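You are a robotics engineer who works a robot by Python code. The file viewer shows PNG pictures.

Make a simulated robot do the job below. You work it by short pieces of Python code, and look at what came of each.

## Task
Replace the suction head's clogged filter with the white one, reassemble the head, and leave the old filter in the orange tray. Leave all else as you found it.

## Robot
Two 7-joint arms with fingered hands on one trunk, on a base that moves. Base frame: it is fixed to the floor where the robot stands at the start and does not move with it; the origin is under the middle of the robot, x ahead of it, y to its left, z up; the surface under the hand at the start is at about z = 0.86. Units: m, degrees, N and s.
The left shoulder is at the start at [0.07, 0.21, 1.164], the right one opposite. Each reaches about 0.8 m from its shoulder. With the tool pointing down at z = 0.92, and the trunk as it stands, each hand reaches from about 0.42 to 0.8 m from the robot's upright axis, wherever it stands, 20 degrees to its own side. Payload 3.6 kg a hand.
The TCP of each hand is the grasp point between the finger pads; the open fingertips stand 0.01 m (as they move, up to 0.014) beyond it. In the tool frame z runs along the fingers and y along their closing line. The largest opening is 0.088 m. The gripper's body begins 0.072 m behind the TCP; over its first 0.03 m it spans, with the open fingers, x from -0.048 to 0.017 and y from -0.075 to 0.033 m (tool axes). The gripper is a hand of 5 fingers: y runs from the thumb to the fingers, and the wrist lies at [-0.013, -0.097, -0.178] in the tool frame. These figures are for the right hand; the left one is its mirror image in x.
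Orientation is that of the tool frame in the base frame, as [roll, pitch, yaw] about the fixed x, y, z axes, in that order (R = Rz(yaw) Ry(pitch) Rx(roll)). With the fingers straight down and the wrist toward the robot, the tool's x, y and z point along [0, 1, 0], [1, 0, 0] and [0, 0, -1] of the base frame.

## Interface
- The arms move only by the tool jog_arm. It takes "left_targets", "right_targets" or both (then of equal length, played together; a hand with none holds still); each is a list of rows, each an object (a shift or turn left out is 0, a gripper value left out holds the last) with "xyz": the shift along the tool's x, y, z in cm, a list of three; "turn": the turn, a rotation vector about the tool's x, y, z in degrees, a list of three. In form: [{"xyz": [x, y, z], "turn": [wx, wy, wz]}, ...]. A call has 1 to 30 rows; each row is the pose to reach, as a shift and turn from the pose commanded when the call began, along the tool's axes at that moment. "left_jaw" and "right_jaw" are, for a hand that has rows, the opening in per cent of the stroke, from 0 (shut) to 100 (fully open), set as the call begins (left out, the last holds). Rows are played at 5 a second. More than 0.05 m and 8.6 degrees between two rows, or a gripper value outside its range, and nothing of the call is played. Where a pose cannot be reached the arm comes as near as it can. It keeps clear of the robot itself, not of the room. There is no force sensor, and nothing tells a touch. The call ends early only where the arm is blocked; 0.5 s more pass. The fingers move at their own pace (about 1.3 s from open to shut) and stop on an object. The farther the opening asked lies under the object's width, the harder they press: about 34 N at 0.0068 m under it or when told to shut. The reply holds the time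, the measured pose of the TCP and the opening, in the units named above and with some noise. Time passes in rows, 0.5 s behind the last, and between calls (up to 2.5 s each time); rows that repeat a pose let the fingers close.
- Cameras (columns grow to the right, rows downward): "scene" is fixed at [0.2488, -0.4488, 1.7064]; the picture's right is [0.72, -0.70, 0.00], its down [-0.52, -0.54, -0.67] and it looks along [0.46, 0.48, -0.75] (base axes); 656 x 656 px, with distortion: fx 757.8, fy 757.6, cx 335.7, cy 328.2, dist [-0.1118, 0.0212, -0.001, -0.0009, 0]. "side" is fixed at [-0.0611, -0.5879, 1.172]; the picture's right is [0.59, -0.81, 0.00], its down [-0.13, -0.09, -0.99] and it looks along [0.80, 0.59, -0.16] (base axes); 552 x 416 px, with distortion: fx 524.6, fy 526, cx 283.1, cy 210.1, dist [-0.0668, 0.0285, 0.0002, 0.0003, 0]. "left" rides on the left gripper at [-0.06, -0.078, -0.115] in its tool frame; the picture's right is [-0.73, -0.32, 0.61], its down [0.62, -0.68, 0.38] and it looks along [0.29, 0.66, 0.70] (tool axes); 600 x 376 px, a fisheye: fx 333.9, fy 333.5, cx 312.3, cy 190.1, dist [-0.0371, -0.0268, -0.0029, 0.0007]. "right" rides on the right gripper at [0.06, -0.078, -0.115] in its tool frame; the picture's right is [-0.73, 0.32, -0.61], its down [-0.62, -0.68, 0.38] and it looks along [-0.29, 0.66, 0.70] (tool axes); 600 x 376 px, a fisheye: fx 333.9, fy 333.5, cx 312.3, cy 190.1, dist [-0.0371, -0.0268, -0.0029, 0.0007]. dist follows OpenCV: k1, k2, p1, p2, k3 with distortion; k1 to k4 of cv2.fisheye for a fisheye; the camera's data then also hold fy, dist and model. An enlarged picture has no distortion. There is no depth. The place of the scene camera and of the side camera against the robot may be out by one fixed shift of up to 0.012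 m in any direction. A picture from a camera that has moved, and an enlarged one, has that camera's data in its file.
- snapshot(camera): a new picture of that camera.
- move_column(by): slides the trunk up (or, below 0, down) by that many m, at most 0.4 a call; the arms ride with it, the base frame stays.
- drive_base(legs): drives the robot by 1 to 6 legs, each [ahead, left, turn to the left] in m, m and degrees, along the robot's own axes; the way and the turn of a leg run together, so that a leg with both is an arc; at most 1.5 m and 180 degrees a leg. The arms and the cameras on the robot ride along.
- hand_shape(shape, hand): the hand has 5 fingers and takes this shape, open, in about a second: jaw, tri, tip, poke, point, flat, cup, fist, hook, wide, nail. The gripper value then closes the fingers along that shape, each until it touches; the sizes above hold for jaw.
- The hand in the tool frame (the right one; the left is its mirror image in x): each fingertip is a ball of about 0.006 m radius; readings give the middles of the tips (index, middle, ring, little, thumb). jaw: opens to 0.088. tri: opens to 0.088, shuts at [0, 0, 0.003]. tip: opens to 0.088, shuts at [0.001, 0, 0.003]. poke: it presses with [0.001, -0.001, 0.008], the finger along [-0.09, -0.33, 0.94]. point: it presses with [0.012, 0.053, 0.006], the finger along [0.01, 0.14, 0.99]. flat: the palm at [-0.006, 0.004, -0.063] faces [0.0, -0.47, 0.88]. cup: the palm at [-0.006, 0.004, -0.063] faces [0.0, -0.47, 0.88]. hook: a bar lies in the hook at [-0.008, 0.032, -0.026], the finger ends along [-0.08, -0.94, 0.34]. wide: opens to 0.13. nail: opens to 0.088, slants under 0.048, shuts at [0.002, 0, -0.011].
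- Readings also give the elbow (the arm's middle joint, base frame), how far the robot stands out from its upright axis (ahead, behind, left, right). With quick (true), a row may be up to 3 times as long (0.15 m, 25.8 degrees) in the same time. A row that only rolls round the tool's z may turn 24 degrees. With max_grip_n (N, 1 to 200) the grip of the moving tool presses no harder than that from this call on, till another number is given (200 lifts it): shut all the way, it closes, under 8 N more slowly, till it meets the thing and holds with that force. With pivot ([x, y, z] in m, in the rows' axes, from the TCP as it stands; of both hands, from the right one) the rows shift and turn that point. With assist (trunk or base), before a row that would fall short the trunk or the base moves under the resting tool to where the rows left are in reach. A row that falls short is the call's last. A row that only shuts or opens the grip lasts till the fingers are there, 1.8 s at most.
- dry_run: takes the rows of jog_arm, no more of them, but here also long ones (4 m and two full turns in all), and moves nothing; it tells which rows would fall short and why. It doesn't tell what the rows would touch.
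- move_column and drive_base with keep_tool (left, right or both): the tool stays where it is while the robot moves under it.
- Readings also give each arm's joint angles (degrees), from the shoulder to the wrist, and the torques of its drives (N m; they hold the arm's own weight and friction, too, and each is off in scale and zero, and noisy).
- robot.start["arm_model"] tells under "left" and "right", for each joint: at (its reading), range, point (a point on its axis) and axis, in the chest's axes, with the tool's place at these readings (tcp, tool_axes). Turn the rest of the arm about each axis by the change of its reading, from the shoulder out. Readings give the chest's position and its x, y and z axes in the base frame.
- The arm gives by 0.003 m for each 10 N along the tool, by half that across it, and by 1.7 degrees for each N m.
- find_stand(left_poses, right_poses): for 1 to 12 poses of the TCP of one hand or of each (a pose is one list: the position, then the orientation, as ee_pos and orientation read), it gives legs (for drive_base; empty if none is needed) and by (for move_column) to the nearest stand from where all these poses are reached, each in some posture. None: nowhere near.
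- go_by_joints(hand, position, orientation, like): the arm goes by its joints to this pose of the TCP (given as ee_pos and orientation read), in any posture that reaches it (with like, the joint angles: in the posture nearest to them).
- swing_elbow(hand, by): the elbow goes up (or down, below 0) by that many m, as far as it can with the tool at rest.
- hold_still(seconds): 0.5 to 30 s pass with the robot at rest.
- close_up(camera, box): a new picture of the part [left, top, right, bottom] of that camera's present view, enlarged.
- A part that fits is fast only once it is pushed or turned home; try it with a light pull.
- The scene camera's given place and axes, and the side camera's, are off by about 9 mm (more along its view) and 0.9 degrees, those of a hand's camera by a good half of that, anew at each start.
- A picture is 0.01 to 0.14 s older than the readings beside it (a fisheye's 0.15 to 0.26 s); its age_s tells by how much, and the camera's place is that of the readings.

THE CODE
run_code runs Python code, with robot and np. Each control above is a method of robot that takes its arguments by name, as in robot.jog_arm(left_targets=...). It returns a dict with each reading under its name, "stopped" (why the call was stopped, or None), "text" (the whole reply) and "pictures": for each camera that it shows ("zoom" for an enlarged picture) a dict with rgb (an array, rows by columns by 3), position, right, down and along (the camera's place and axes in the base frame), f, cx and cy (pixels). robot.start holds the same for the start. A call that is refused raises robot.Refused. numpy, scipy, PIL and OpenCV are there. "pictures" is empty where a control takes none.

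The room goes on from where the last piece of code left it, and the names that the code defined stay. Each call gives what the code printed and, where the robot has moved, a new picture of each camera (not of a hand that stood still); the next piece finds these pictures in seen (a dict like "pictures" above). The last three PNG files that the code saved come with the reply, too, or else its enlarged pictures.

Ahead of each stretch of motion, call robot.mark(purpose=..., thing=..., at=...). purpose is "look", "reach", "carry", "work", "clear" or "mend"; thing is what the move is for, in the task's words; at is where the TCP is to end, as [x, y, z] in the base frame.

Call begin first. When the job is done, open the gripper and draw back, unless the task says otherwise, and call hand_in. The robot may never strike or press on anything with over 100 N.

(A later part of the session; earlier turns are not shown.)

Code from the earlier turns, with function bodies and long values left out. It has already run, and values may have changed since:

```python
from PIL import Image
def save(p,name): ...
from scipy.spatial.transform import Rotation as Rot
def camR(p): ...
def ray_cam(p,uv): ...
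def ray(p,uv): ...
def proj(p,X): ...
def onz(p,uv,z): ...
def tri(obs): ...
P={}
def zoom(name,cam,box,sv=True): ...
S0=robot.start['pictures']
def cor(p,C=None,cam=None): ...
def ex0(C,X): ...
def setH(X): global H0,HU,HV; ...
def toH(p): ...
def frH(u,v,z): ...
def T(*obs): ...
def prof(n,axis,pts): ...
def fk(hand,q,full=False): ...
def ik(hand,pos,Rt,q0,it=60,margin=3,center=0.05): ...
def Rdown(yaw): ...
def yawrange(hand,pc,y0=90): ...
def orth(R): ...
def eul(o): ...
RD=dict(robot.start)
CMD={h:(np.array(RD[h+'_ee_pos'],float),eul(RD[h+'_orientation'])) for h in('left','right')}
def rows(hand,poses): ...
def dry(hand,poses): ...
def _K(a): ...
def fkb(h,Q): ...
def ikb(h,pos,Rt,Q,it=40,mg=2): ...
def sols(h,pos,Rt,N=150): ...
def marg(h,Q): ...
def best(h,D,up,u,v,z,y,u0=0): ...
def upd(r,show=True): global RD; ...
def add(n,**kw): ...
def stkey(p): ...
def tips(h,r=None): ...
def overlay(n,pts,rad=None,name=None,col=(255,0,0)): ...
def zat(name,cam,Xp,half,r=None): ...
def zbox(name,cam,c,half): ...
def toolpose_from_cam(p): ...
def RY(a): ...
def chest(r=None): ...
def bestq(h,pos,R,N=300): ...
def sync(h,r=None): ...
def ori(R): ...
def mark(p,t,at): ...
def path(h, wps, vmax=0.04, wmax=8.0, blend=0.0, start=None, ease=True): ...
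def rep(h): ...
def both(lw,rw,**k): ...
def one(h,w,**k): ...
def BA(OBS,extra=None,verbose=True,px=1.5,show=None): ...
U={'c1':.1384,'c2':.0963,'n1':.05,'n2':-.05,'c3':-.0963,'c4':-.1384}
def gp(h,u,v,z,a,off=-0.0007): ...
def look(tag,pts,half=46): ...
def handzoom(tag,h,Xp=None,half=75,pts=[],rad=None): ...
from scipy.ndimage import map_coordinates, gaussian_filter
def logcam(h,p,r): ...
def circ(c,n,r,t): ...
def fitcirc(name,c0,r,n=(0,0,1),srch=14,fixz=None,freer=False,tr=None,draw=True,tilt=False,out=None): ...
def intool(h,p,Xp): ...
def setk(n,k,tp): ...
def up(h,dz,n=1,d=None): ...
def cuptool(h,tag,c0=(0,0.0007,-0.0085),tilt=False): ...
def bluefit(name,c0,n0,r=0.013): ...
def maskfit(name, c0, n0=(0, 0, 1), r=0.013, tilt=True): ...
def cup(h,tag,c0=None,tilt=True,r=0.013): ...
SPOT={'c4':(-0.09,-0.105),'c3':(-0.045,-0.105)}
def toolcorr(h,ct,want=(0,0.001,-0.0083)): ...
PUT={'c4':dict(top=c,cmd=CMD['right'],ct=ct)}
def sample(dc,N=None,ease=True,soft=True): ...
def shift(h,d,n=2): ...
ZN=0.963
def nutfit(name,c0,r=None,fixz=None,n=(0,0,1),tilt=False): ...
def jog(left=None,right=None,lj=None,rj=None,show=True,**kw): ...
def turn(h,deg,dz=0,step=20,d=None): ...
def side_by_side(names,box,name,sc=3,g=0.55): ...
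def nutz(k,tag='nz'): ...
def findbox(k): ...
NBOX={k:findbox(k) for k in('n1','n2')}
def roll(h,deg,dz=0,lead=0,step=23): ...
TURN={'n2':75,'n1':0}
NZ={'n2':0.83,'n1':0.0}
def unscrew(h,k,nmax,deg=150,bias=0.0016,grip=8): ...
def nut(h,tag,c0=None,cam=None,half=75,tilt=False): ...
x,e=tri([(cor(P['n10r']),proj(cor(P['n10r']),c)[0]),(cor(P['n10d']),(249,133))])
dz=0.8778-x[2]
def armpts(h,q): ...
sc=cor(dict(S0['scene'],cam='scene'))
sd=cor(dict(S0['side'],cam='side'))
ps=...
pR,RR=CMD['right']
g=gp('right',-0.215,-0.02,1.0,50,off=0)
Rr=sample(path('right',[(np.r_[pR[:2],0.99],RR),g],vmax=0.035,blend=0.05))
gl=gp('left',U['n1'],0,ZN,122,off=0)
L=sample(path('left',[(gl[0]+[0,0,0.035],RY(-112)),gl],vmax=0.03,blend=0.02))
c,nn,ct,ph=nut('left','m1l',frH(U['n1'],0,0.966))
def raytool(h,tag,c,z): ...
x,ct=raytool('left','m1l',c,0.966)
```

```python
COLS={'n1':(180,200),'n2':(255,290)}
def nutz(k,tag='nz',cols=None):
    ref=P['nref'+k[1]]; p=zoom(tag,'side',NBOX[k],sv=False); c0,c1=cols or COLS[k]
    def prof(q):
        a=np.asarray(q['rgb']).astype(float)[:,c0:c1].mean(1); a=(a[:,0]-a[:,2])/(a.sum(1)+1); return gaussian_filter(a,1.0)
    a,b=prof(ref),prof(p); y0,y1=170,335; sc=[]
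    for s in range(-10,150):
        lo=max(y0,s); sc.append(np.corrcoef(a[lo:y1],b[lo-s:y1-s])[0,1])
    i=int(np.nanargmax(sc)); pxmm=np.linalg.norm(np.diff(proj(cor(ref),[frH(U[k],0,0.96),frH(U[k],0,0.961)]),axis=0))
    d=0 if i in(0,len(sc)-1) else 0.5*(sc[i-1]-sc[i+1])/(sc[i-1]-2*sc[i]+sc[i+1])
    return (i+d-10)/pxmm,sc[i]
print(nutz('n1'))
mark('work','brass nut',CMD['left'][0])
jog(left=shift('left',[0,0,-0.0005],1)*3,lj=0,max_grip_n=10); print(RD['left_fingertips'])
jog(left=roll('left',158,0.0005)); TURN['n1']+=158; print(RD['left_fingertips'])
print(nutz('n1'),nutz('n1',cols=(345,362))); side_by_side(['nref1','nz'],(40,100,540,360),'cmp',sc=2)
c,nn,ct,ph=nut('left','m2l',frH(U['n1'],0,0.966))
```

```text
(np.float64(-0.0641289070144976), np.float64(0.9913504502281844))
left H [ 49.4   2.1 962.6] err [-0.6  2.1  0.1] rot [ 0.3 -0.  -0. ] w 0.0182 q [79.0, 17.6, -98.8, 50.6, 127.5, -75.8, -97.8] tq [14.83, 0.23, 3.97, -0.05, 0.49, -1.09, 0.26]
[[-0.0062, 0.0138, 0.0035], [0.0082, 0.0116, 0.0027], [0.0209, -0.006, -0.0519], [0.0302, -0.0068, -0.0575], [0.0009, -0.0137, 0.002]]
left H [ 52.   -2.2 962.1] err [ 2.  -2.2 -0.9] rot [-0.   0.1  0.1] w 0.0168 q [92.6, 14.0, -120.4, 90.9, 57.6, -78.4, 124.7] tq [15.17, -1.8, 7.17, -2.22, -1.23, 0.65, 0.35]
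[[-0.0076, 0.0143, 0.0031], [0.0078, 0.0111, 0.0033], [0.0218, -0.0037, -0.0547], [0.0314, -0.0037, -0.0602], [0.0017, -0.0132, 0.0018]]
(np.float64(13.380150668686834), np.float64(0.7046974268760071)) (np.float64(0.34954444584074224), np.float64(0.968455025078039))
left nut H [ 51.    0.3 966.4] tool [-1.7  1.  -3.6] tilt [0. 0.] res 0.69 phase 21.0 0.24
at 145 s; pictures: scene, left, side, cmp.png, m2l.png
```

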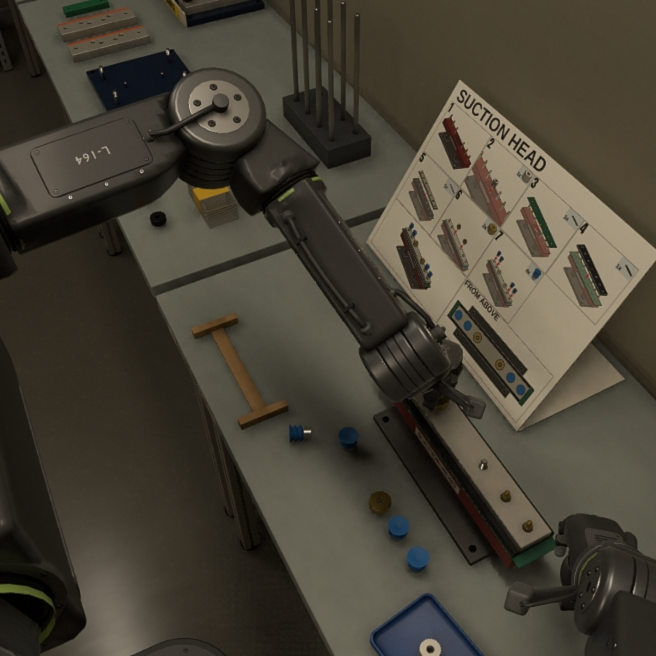

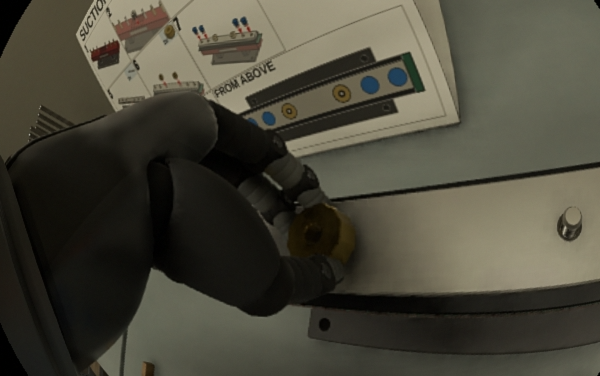

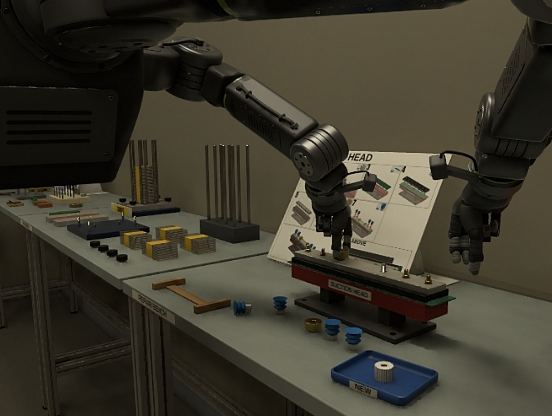

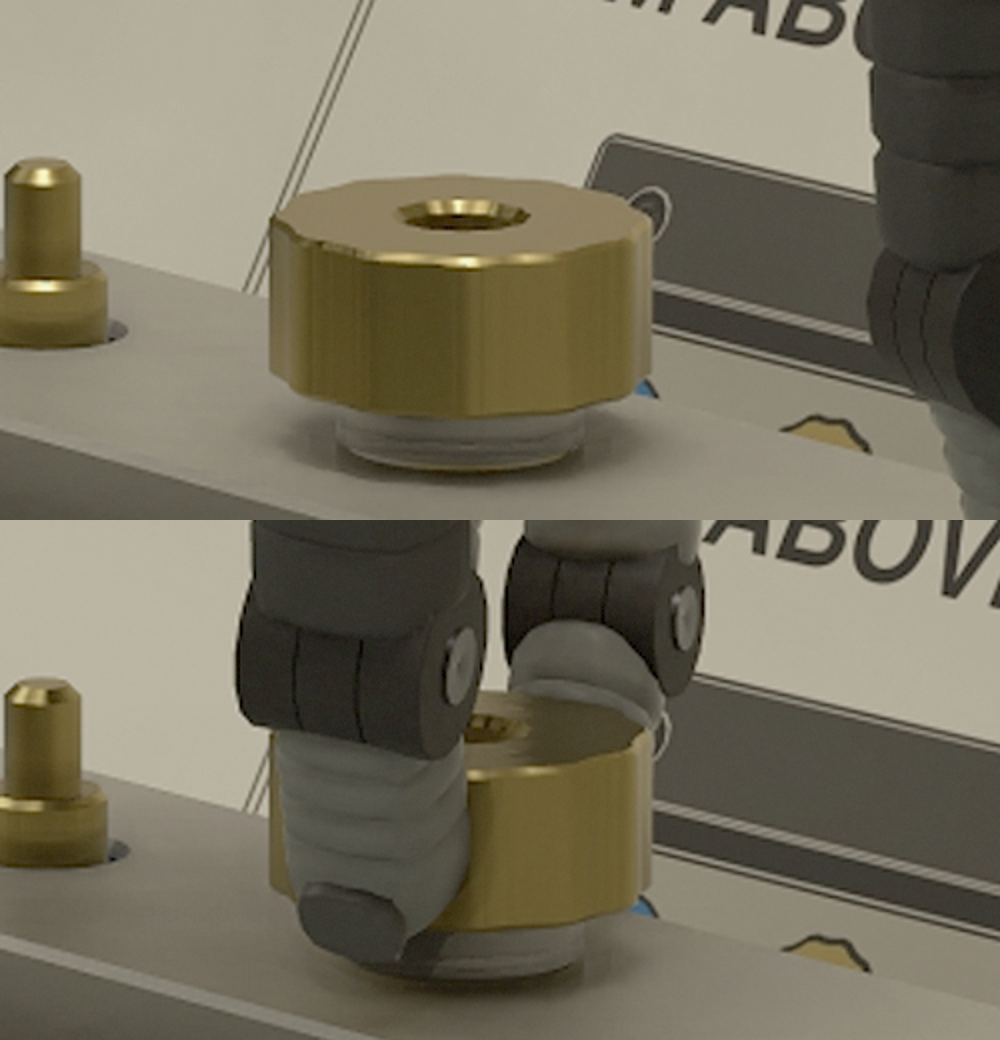

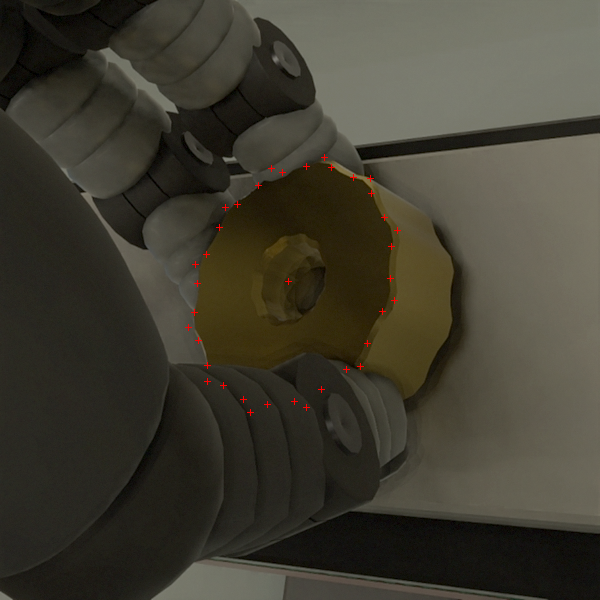

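```python
COLS['n1']=(315,345); NZ['n1']=nutz('n1')[0]; print(NZ)
mark('work','brass nut',CMD['left'][0])
jog(left=roll('left',-158,0,lead=1),lj=46,show=False)
print(unscrew('left','n1',7,deg=158,bias=0.0,grip=6)); rep('left'); side_by_side(['nref1','nz'],(40,100,540,360),'cmp',sc=2)
```

```text
{'n2': np.float64(6.636287217241848), 'n1': np.float64(0.5351749542139422)}
n1 turn 316 rise 1.11 0.953 w 0.0213 err [ 1.6 -0.6 -0.7]
n1 turn 474 rise 1.69 0.958 w 0.0203 err [ 1.5  0.5 -0.7]
n1 turn 632 rise 2.33 0.954 w 0.0227 err [-0.5  0.3 -0.7]
n1 turn 790 rise 2.83 0.951 w 0.0205 err [ 1.2  0.4 -0.5]
n1 turn 948 rise 3.28 0.941 w 0.0219 err [-0.  -0.5 -0.6]
n1 turn 1106 rise 3.74 0.95 w 0.0208 err [ 0.2 -0.3 -2.4]
n1 turn 1264 rise 4.3 0.939 w 0.0222 err [-0.7 -1.  -0.1]
more
left H [ 49.6   0.7 966.1] err [-0.4  0.7 -0.7] rot [-0.4 -0.1 -0. ] w 0.0398 q [78.7, 18.4, -97.5, 51.5, 126.9, -76.0, -97.8] tq [15.44, -0.46, 4.37, -0.92, 0.23, -0.17, 0.05]
at 206 s; pictures: scene, left, side, cmp.png
```

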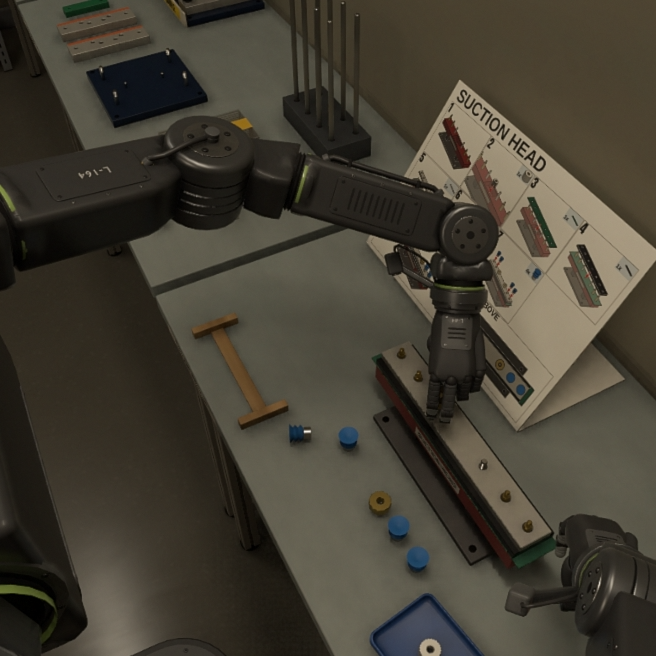

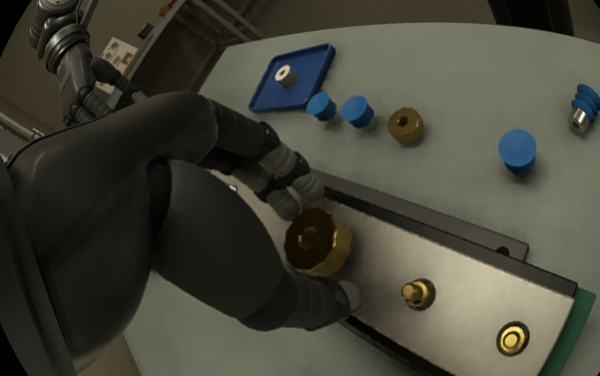

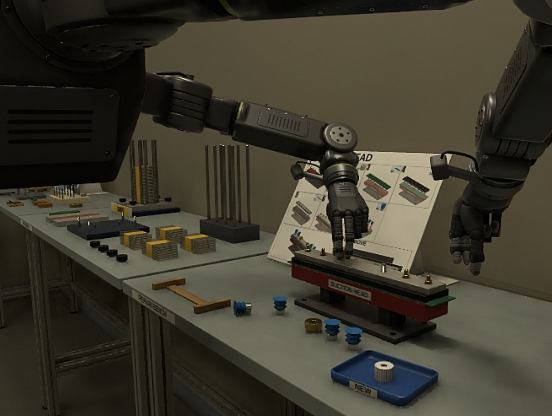

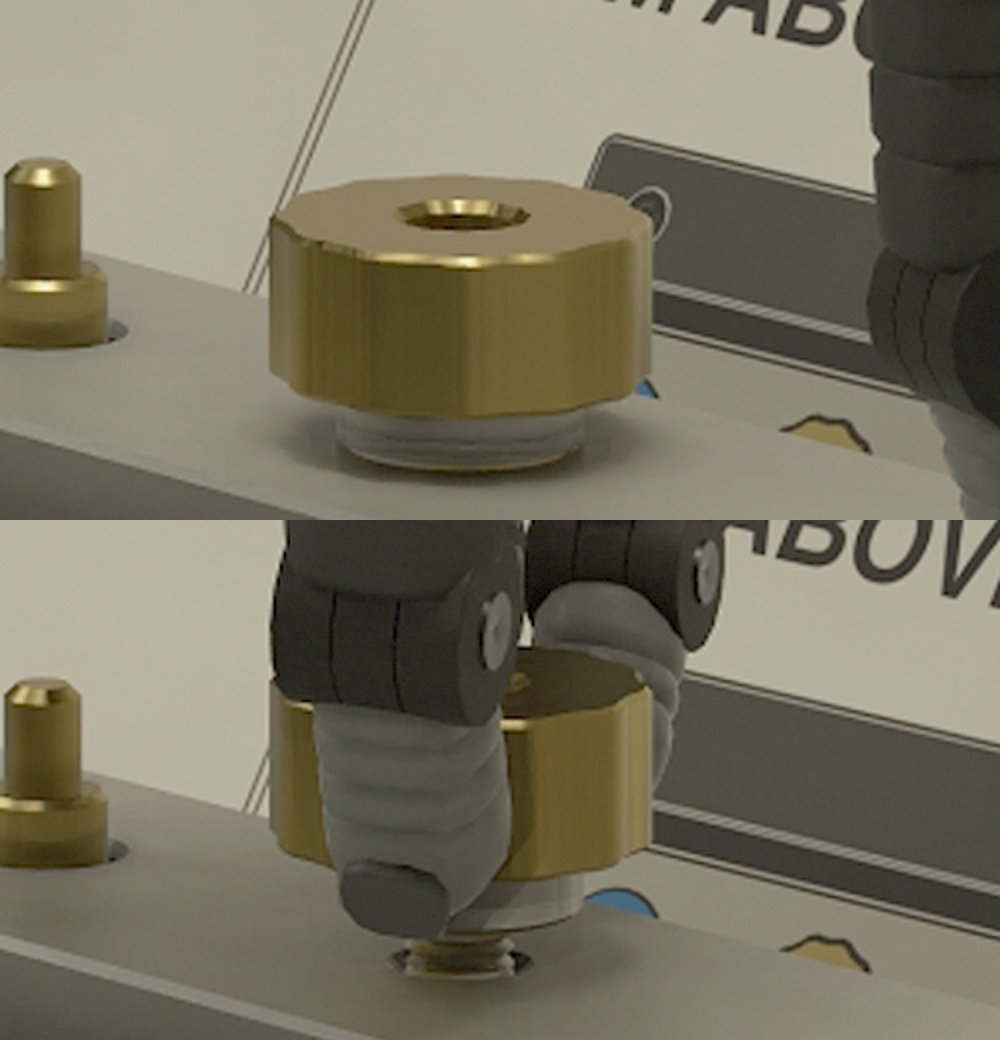

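```python
mark('work','brass nut',CMD['left'][0])
print(unscrew('left','n1',3,deg=158,bias=0.0018,grip=7)); rep('left'); side_by_side(['nref1','nz'],(40,100,540,360),'cmp',sc=2)
print(RD['left_fingertips']); o=nut('left','m3l',tilt=True)
```

```text
n1 turn 1422 rise 4.83 0.929 w 0.0191 err [-0.3 -0.9 -1.9]
n1 turn 1580 rise 7.27 0.912 w 0.0209 err [-0.2 -0.1 -1.7]
check
left H [ 49.8  -0.1 968. ] err [-0.2 -0.1 -1.7] rot [-0.  -0.2 -0.3] w 0.0209 q [94.4, 13.3, -122.4, 91.2, 58.8, -77.0, 125.7] tq [13.03, -0.42, 5.04, -1.7, -0.22, -0.54, 0.07]
[[-0.0071, 0.015, 0.003], [0.0075, 0.0152, 0.0028], [0.0215, -0.0035, -0.0554], [0.0311, -0.0038, -0.0585], [-0.0014, -0.0192, 0.0022]]
left nut H [ 51.   -0.4 972.6] tool [ 0.9 -0.  -3.5] tilt [-0.1 -1.6] res 0.59 phase 12.8 0.23
at 219 s; pictures: scene, left, side, cmp.png, m3l.png
```

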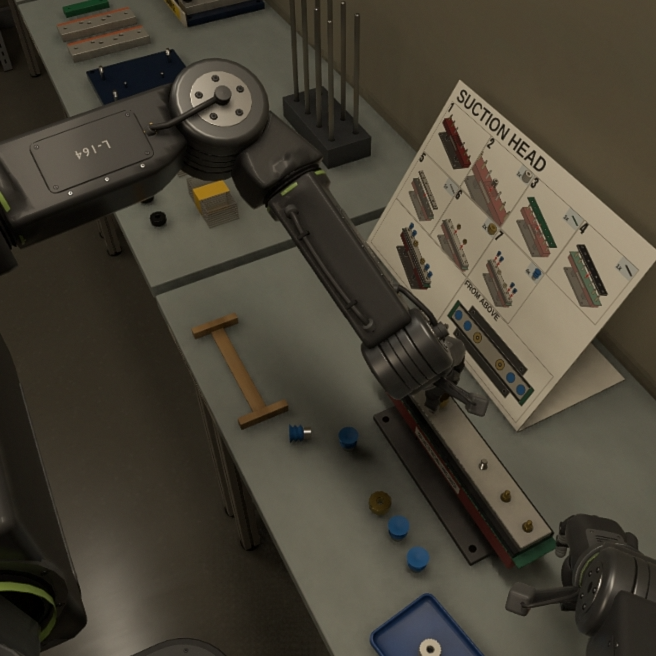

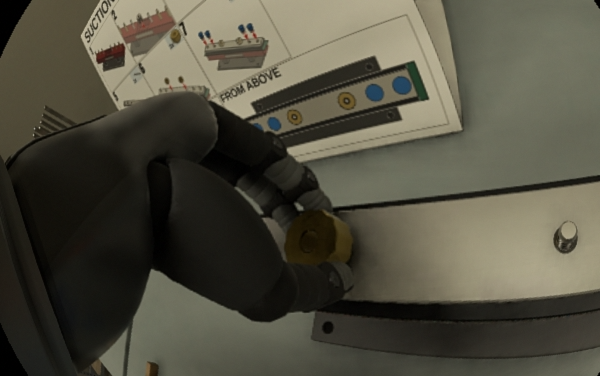

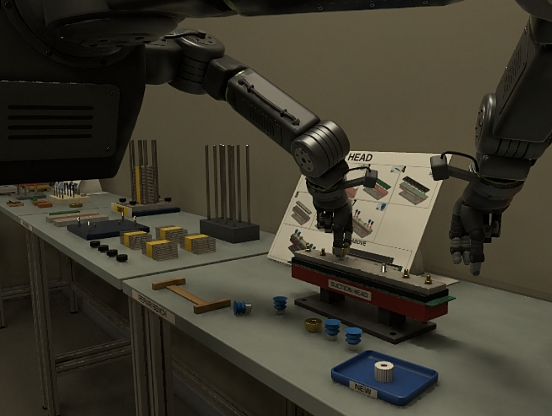

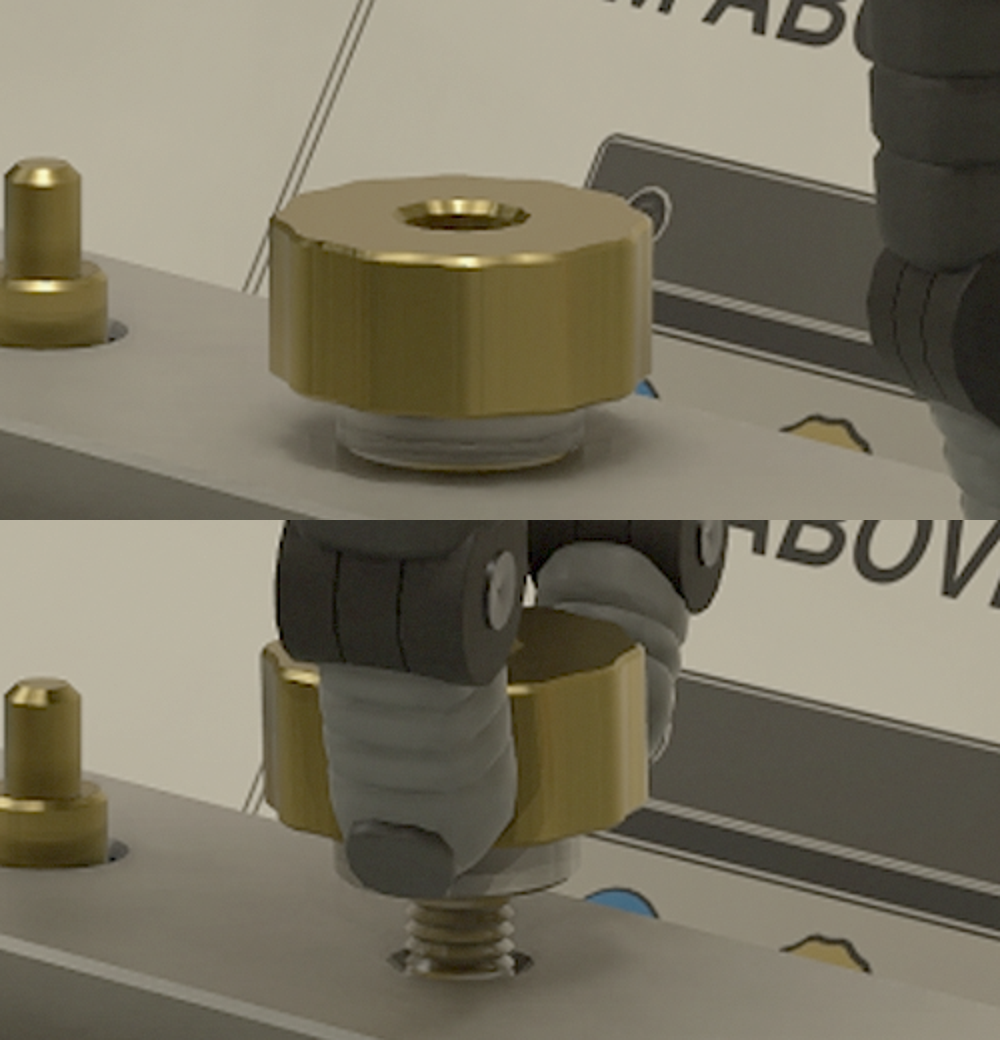

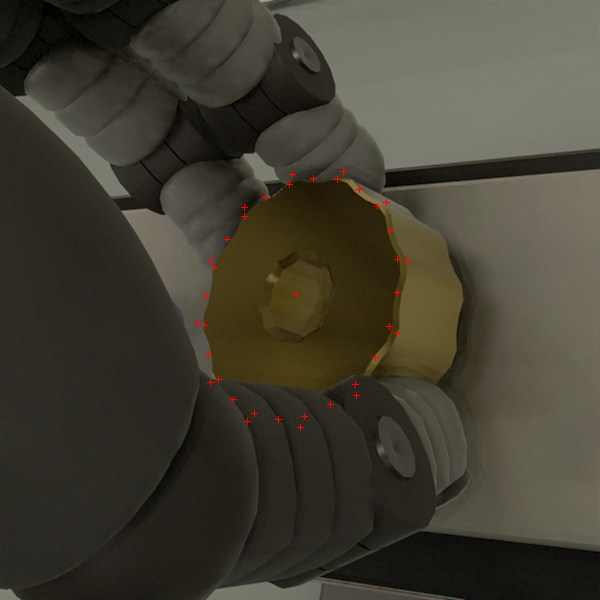

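```python
SPOT['n1']=(0.047,-0.103)
pL,RL=CMD['left']; g=gp('left',*SPOT['n1'],0.8746,20)
pull=[(pL+[0,0,z],RL) for z in(0.002,0.006,0.012)]
L=pull+sample(path('left',[(pL+[0,0,0.028],RY(28)),(np.r_[g[0][:2],0.995],RY(-15)),(g[0]+[0,0,0.012],g[1])],vmax=0.03,blend=[0.01,0.05],start=pull[-1]),soft=False)
L+=[(g[0]+[0,0,z],g[1]) for z in(0.005,0.001,0)]
mark('carry','brass nut',g[0])
jog(left=L)
c,nn,ct,ph=nut('left','m4l',tilt=True); zat('m4d','side',c-[0,0,0.008],23); overlay('m4d',[])
```

```text
left H [  48.7 -104.2  875.2] err [ 1.4 -0.5  0.6] rot [ 0.2 -0.   0.2] w 0.0218 q [80.0, 30.7, -125.5, 110.8, 18.4, -53.4, 98.4] tq [10.73, -0.43, 5.06, 0.21, -0.58, -0.08, 0.14]
left nut H [ 49.2 -97.8 872.7] tool [3.5 4.9 1.6] tilt [-4.5 -7.2] res 0.85 phase 13.3 0.03
at 222 s; pictures: scene, left, side, m4l.png, m4d.png
```

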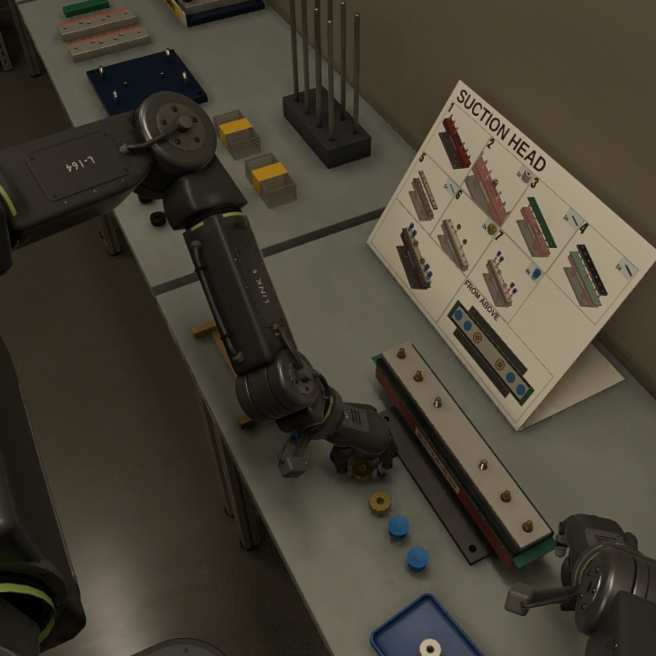

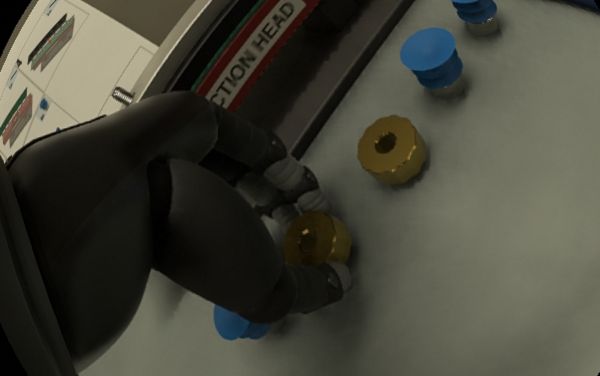

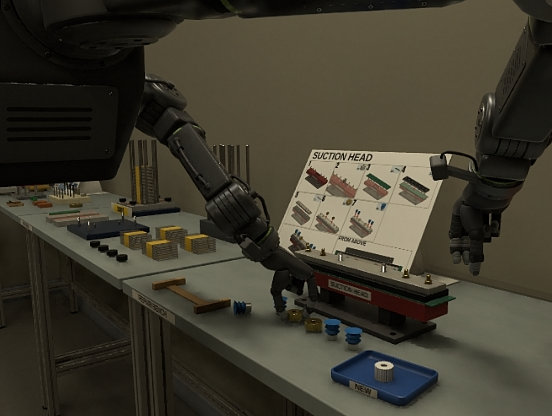

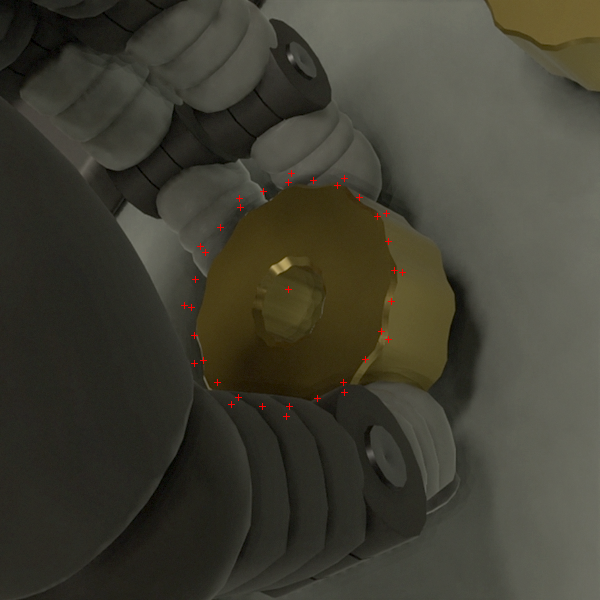

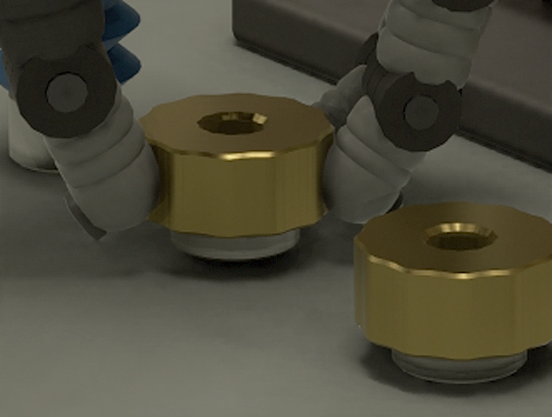

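```python
x,e=tri([(cor(P['m4l']),(290,302)),(cor(P['m4d']),(232,123))]); print(toH(x)*1000,e,intool('left',P['m4l'],x)*1000)
mark('carry','brass nut',CMD['left'][0]+[0,0,-0.001])
jog(left=shift('left',[0,0,-0.001],1),show=False)
mark('clear','brass nut',CMD['left'][0])
jog(left=up('left',0),lj=48)
c,nn,ct,ph=nut('left','m5l'); PUT['n1']=dict(top=c,cmd=CMD['left'],ct=ct)
pL,RL=CMD['left']
ps=[(np.r_[pL[:2],0.99],RL),gp('left',0,0,0.99,0,off=0),gp('left',0,0,0.93,0,off=0),gp('left',0,0,0.985,0,off=0),gp('left',0.16,-0.09,0.985,0,off=0),gp('left',0.31,-0.18,0.985,0,off=0),gp('left',0.31,-0.18,0.89,0,off=0)]
print(dry('left',ps)['text'].split('\n')[0][:400])
print(bestq('left',ps[-1][0],ps[-1][1]),bestq('left',ps[2][0],ps[2][1]))
```

```text
[  48.7036 -104.7999  878.6739] [0.0005215925367817771, 0.0005215925367818412] [ 0.7242 -1.4784 -4.3779]
left H [  48.2 -104.   872.3] err [ 0.9 -0.4 -1.3] rot [ 0.2 -0.   0.2] w 0.0419 q [79.6, 30.5, -125.4, 110.6, 18.1, -53.5, 98.5] tq [10.99, 0.09, 4.76, 0.41, -0.48, -0.07, 0.11]
left nut H [  48.2 -103.8  878.5] tool [ 1.  -0.8 -5.4] tilt [0. 0.] res 0.76 phase 15.6 0.25
every row is in reach
(array([  5.0661,  80.8585, -49.1124, 124.9598,  12.2819, -43.7118,  75.2998]), np.float64(19.040189444191057)) (array([  88.4469,   14.0356, -122.1271,   89.6313,   44.055 ,  -57.0511,  101.766 ]), np.float64(23.94891352055693))
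at 225 s; pictures: scene, left, side, m5l.png
```

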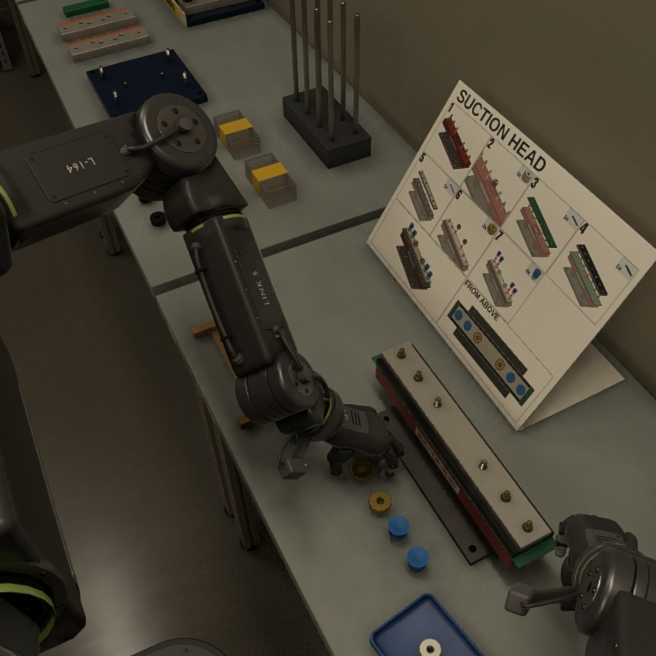

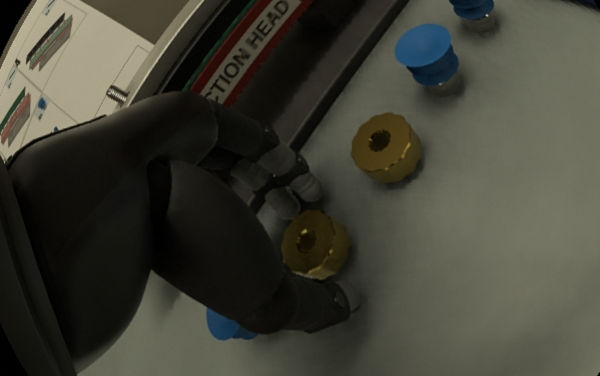

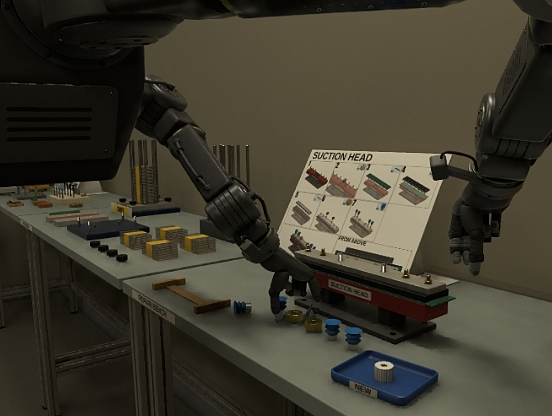

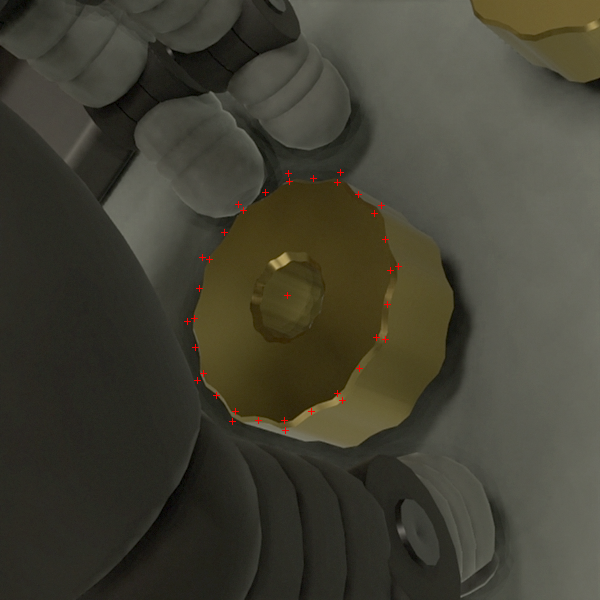

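```python
zoom('stk_dL','side',[280,235,372,304],sv=False); zoom('stk_dR','side',[372,255,464,324],sv=False)
RS=RY(0)@Rot.from_euler('x',-1.2,degrees=True).as_matrix()
pL,RL=CMD['left']; tg=frH(0,0,0.945)
L=sample(path('left',[(np.r_[pL[:2],0.992],RY(-12)),(frH(0,0,0.992),RS),(tg,RS)],vmax=0.03,blend=[0.04,0.022]))
mark('reach','plates and gasket of the suction head',frH(0,0,0.93))
jog(left=L,lj=76)
print(RD['left_fingertips'])
tl=tips('left')
zat('k1d','side',frH(0,0,0.955),46); overlay('k1d',tl,0.006)
zat('k1l','left',frH(0,0,0.94),130); overlay('k1l',tl[[0,1,4]],0.006)
zat('k1r','right',frH(0,0,0.955),50); overlay('k1r',tl,0.006)
```

```text
left H [ -0.1  -0.6 944.4] err [-0.1 -0.6 -0.6] rot [-0.2 -0.  -0.1] w 0.0654 q [86.6, 17.2, -116.8, 93.1, 40.9, -61.6, 99.7] tq [12.89, -0.39, 5.22, -1.28, -0.58, -0.03, 0.13]
[[-0.0068, 0.0393, 0.0037], [0.0082, 0.0388, 0.0029], [0.0202, -0.0058, -0.046], [0.0301, -0.0071, -0.0525], [0.0001, -0.0401, 0.0018]]
at 228 s; pictures: scene, left, side, k1d.png, k1l.png, k1r.png
```

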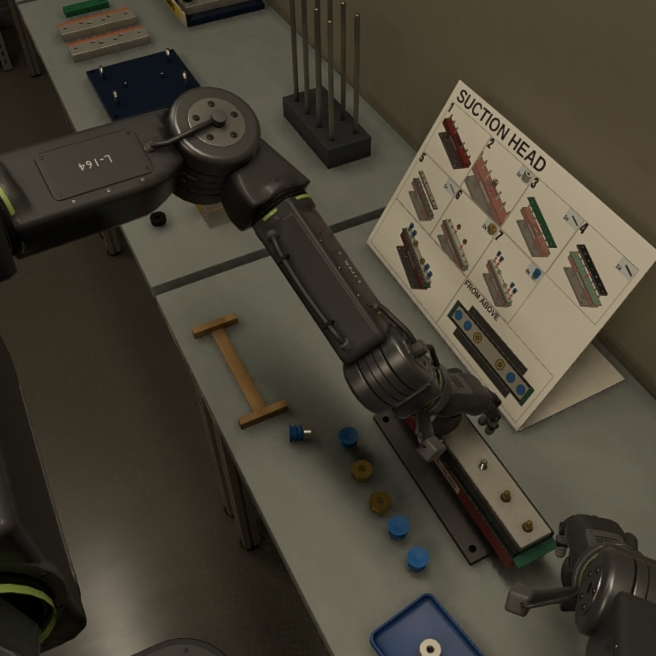

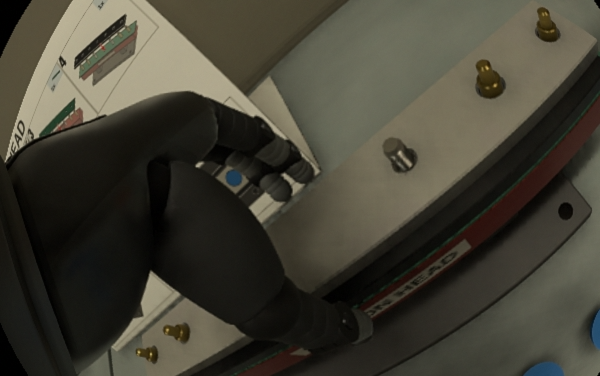

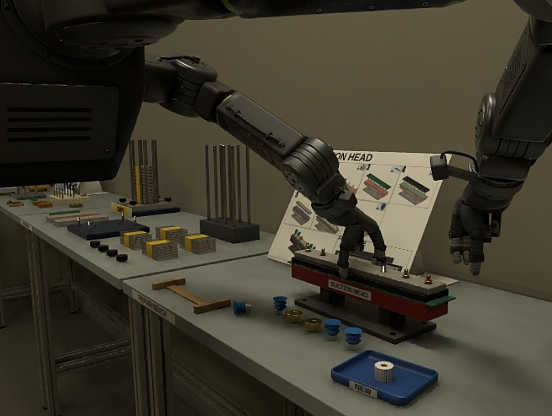

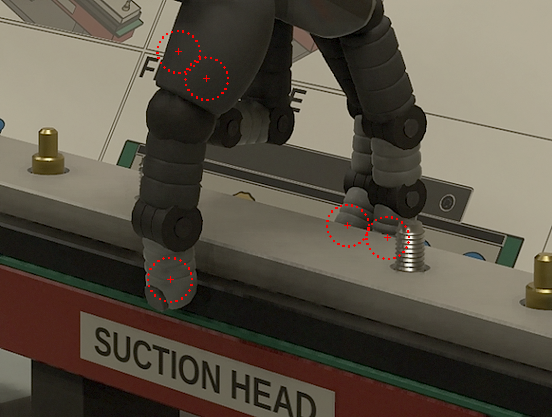

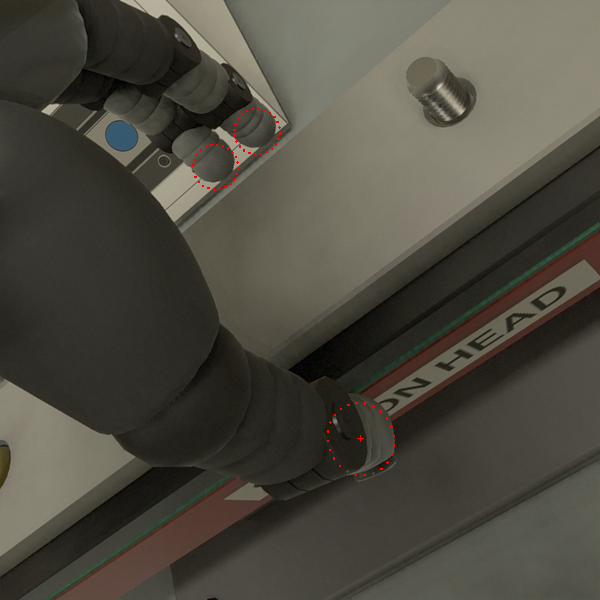

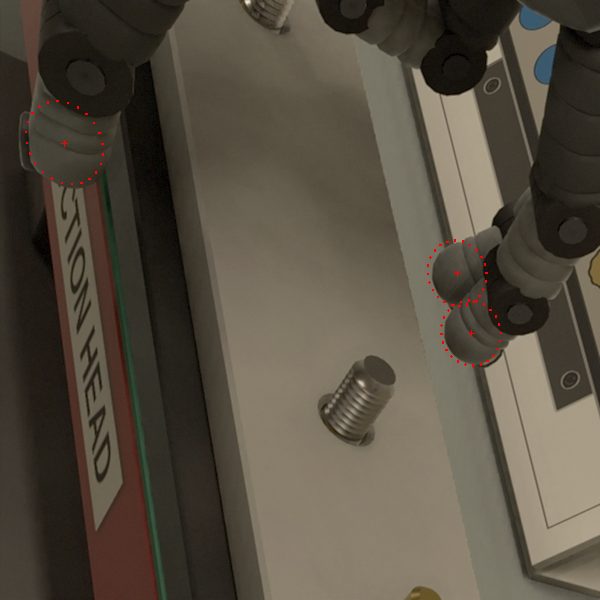

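```python
for nm,obs in {'ringDIP':[('k1d',232,128),('k1r',350,8)],'ringPIP':[('k1d',285,125),('k1r',461,68)],'thumb':[('k1d',171,284),('k1r',67,146),('k1l',362,434)],'stud2':[('k1d',411,226),('k1r',379,369),('k1l',423,71)]}.items():
    x,e=T(*obs); print(nm,(toH(x)*1000).round(1),np.round(np.array(e)*1000,1),(intool('left',P['k1l'],x)*1000).round(1))
def onv(p,uv,v):
    o,d=ray(p,uv); t=(v-(o-H0)@HV)/(d@HV); return o+d*t
def greenline(name,cols,axis=0):
    a=np.asarray(P[name]['rgb']).astype(float); g=gaussian_filter((a[...,1]-a[...,0])/(a.sum(2)+3),1); out=[]
    for c in cols:
        col=g[:,c] if axis==0 else g[c]; i=col.argmax()
        if col[i]<0.08: continue
        m=col>col[i]/2; j0=j1=i
        while j0>0 and m[j0-1]: j0-=1
        while j1<len(m)-1 and m[j1+1]: j1+=1
        out.append([(c,j0-.5),(c,j1+.5)] if axis==0 else [(j0-.5,c),(j1+.5,c)])
    return out
for n,cols,ax in(('k1d',[40,90,230,300],0),('k1l',[120,200,450,520],0),('k1r',[300,400,500],1)):
    for a,b in greenline(n,cols,ax): print(n,(toH(onv(cor(P[n]),a,-0.0275))*1000).round(1),(toH(onv(cor(P[n]),b,-0.0275))*1000).round(1))
print(toH(toolpose_from_cam(P['k1l'])[0]),[toH(x) for x in tl[[0,1,4]]])
```

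```text
ringDIP [ 15.7  -2.  976.2] [0.4 0.4] [ 15.8  -1.8 -31. ]
ringPIP [ 20.1  23.4 973.1] [0.9 0.9] [ 20.3  23.5 -27.3]
thumb [  0.3 -39.9 940.6] [0.3 0.5 0.3] [  0.5 -40.5   3.7]
stud2 [-49.6   0.3 960.6] [0.7 0.8 0.7] [-49.4   0.2 -15.2]
k1d [ 68.6 -27.5 929.4] [ 68.6 -27.5 926.4]
k1d [ 46.8 -27.5 929.5] [ 46.8 -27.5 926.5]
k1d [-10.  -27.5 929.4] [-10.1 -27.5 926.3]
k1d [-36.4 -27.5 929.2] [-36.4 -27.5 926.2]
k1l [ -25.6  -27.5 1017.3] [ -22.6  -27.5 1014.7]
k1l [ 48.6 -27.5 930.5] [ 51.4 -27.5 927.7]
k1l [-22.6 -27.5 930.7] [-21.2 -27.5 927.8]
k1l [-39.  -27.5 930.5] [-37.9 -27.5 927.7]
k1r [-12.7 -27.5 925. ] [-14.9 -27.5 927.4]
k1r [-35.4 -27.5 925. ] [-37.7 -27.5 927.7]
k1r [-56.9 -27.5 924.9] [-59.  -27.5 927.6]
[-0.0002  0.0005  0.9453] [array([-0.007 ,  0.0388,  0.9416]), array([0.008 , 0.0383, 0.9424]), array([ 0.    , -0.0406,  0.9417])]
at 228 s; pictures: none, as the robot has not moved
```

```python
d=HV*0.0008+np.array([0,0,-0.0147])
mark('reach','plates and gasket of the suction head',CMD['left'][0]+d)
jog(left=shift('left',d,4))
def gripcheck(tag):
    tl=tips('left'); th=tl[4]
    zat(tag+'d','side',th,20); overlay(tag+'d',[th],0.006)
    zat(tag+'r','right',tl[[0,4]].mean(0),40); overlay(tag+'r',tl[[0,1,4]],0.006)
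    zat(tag+'l','left',th,60); overlay(tag+'l',[th],0.006)
    print([ (toH(x)*1000).round(1) for x in tl[[0,1,4]]])
gripcheck('k2')
```

```text
left H [  1.6   0.7 931. ] err [ 1.6 -0.1  0.7] rot [-0.2 -0.1 -0.1] w 0.0654 q [84.7, 16.9, -117.0, 91.7, 39.1, -60.9, 100.2] tq [13.71, 0.0, 5.38, -0.65, -0.48, -0.13, 0.07]
[array([ -5.3,  40.1, 928.3]), array([  9.7,  39.6, 929. ]), array([  1.7, -39.4, 928.2])]
at 230 s; pictures: scene, left, side, k2d.png, k2r.png, k2l.png
```

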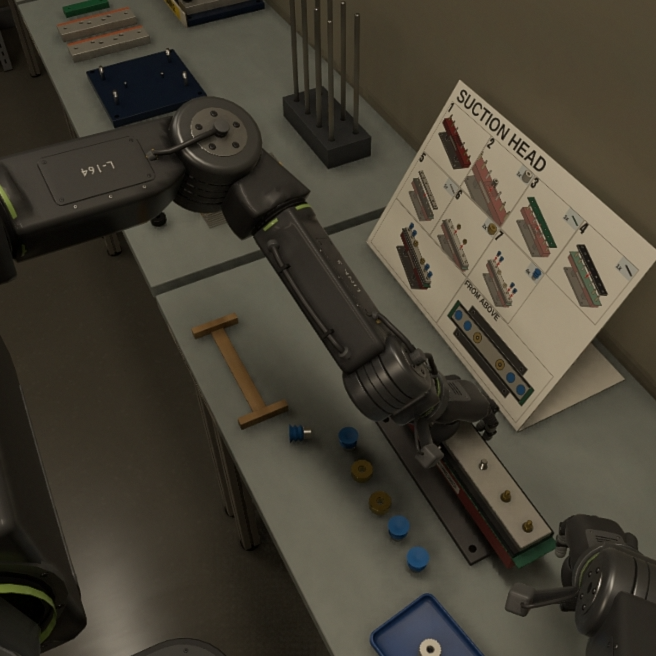

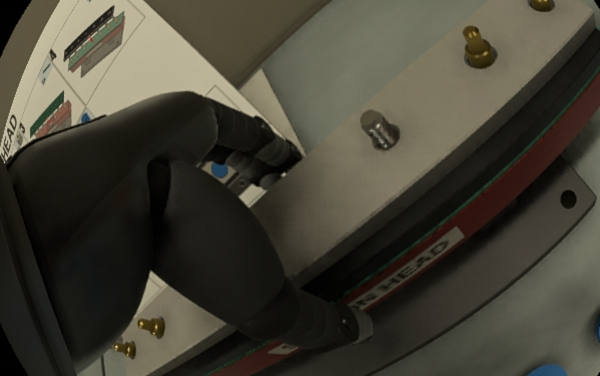

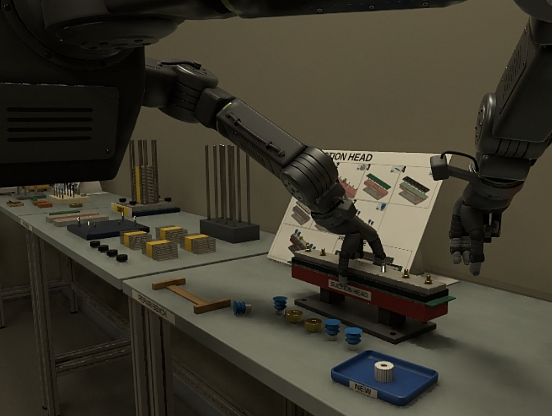

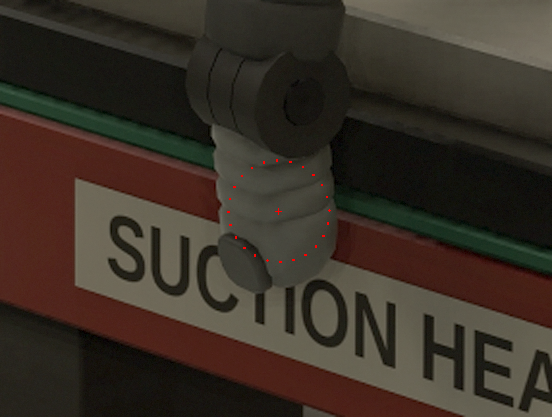

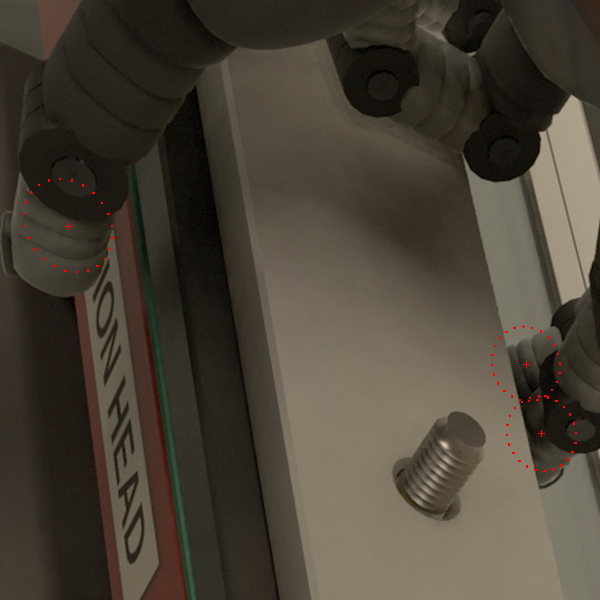

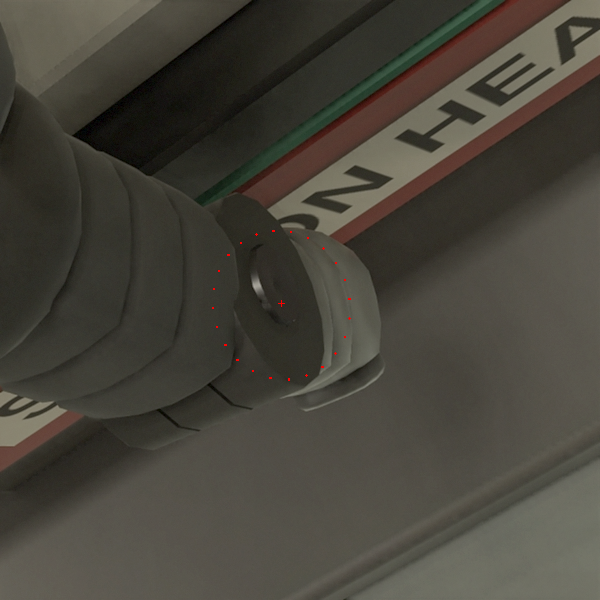

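```python
x,e=T(('k2d',279,231),('k2r',60,247),('k2l',302,304)); print(toH(x)*1000,e)
x,e=T(('k2d',279,231),('k2r',60,247)); print(toH(x)*1000,e)
print(toH(toolpose_from_cam(P['k2l'])[0])*1000)
for n,cols,ax in(('k2d',[40,150,400,500],0),('k2l',[280,350,420],0)):
    for a,b in greenline(n,cols,ax): print(n,(toH(onv(cor(P[n]),a,-0.027))*1000).round(1),(toH(onv(cor(P[n]),b,-0.027))*1000).round(1))
x,e=T(('k2r',466,431),('k1d',411,226)); print(toH(x)*1000)
```

```text
[  0.9732 -39.6968 925.6164] [0.0004703607554260257, 0.0006233885674600294, 0.00025783949897311884]
[  0.3489 -40.1627 925.9032] [0.0004920715889131583, 0.0004920715889132839]
[  0.0518  -0.4044 930.582 ]
k2d [ 58.1 -27.  929. ] [ 58.1 -27.  925.9]
k2d [ 37.7 -27.  929. ] [ 37.7 -27.  925.8]
k2d [ -6.2 -27.  929. ] [ -6.2 -27.  925.8]
k2d [-22.8 -27.  929. ] [-22.8 -27.  925.7]
k2l [ -5.  -27.  928.9] [ -2.9 -27.  925.8]
k2l [-13.3 -27.  928.8] [-11.4 -27.  925.8]
k2l [-21.4 -27.  928.9] [-19.6 -27.  925.8]
[-49.692    0.0285 960.2589]
at 230 s; pictures: none, as the robot has not moved
```

```python
mark('reach','plates and gasket of the suction head',CMD['left'][0]-[0,0,0.0006])
jog(left=shift('left',[0,0,-0.0006],1)*3,lj=0,max_grip_n=24); print(RD['left_fingertips'])
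GRASP=CMD['left']
mark('carry','plates and gasket of the suction head',CMD['left'][0]+[0,0,0.006])
jog(left=shift('left',[0,0,0.006],5)); print(RD['left_fingertips'])
zoom('k3dL','side',[280,235,372,304],sv=False); zoom('k3dR','side',[372,255,464,324],sv=False)
def hcat(names,out,g=0.6):
    ims=[Image.fromarray(np.asarray(P[n]['rgb']).astype('uint8')).point(lambda a:int(255*(a/255)**g)) for n in names]
    o=Image.new('RGB',(sum(i.size[0] for i in ims),max(i.size[1] for i in ims))); x=0
    for i in ims: o.paste(i,(x,0)); x+=i.size[0]
    o.save(out+'.png')
hcat(['k3dL','k3dR'],'cmp'); zat('k3d','side',tips('left')[4],20); overlay('k3d',[])
```

```text
left H [  0.9  -0.8 933.8] err [ 0.9 -1.6  4.1] rot [-0.3 -0.2 -0.1] w 0.0392 q [85.0, 17.0, -116.9, 91.9, 39.3, -61.0, 100.1] tq [7.09, 0.32, 1.05, -1.91, 0.64, 0.24, -0.19]
[[-0.0066, 0.0282, 0.0024], [0.0091, 0.0292, 0.0038], [0.0215, -0.0053, -0.0502], [0.0299, -0.0066, -0.0573], [-0.0001, -0.0277, 0.0032]]
left H [  0.5   0.3 935.5] err [ 0.5 -0.5 -0.2] rot [-0.1 -0.2 -0.1] w 0.0362 q [85.2, 17.1, -116.7, 92.2, 39.7, -61.4, 99.8] tq [15.72, 0.84, 6.11, -2.12, -1.08, -0.38, 0.1]
[[-0.0075, 0.0264, 0.0029], [0.008, 0.0259, 0.0026], [0.0211, -0.0046, -0.0546], [0.0312, -0.0049, -0.0596], [0.0005, -0.0259, 0.0022]]
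at 233 s; pictures: scene, left, side, cmp.png, k3d.png
```

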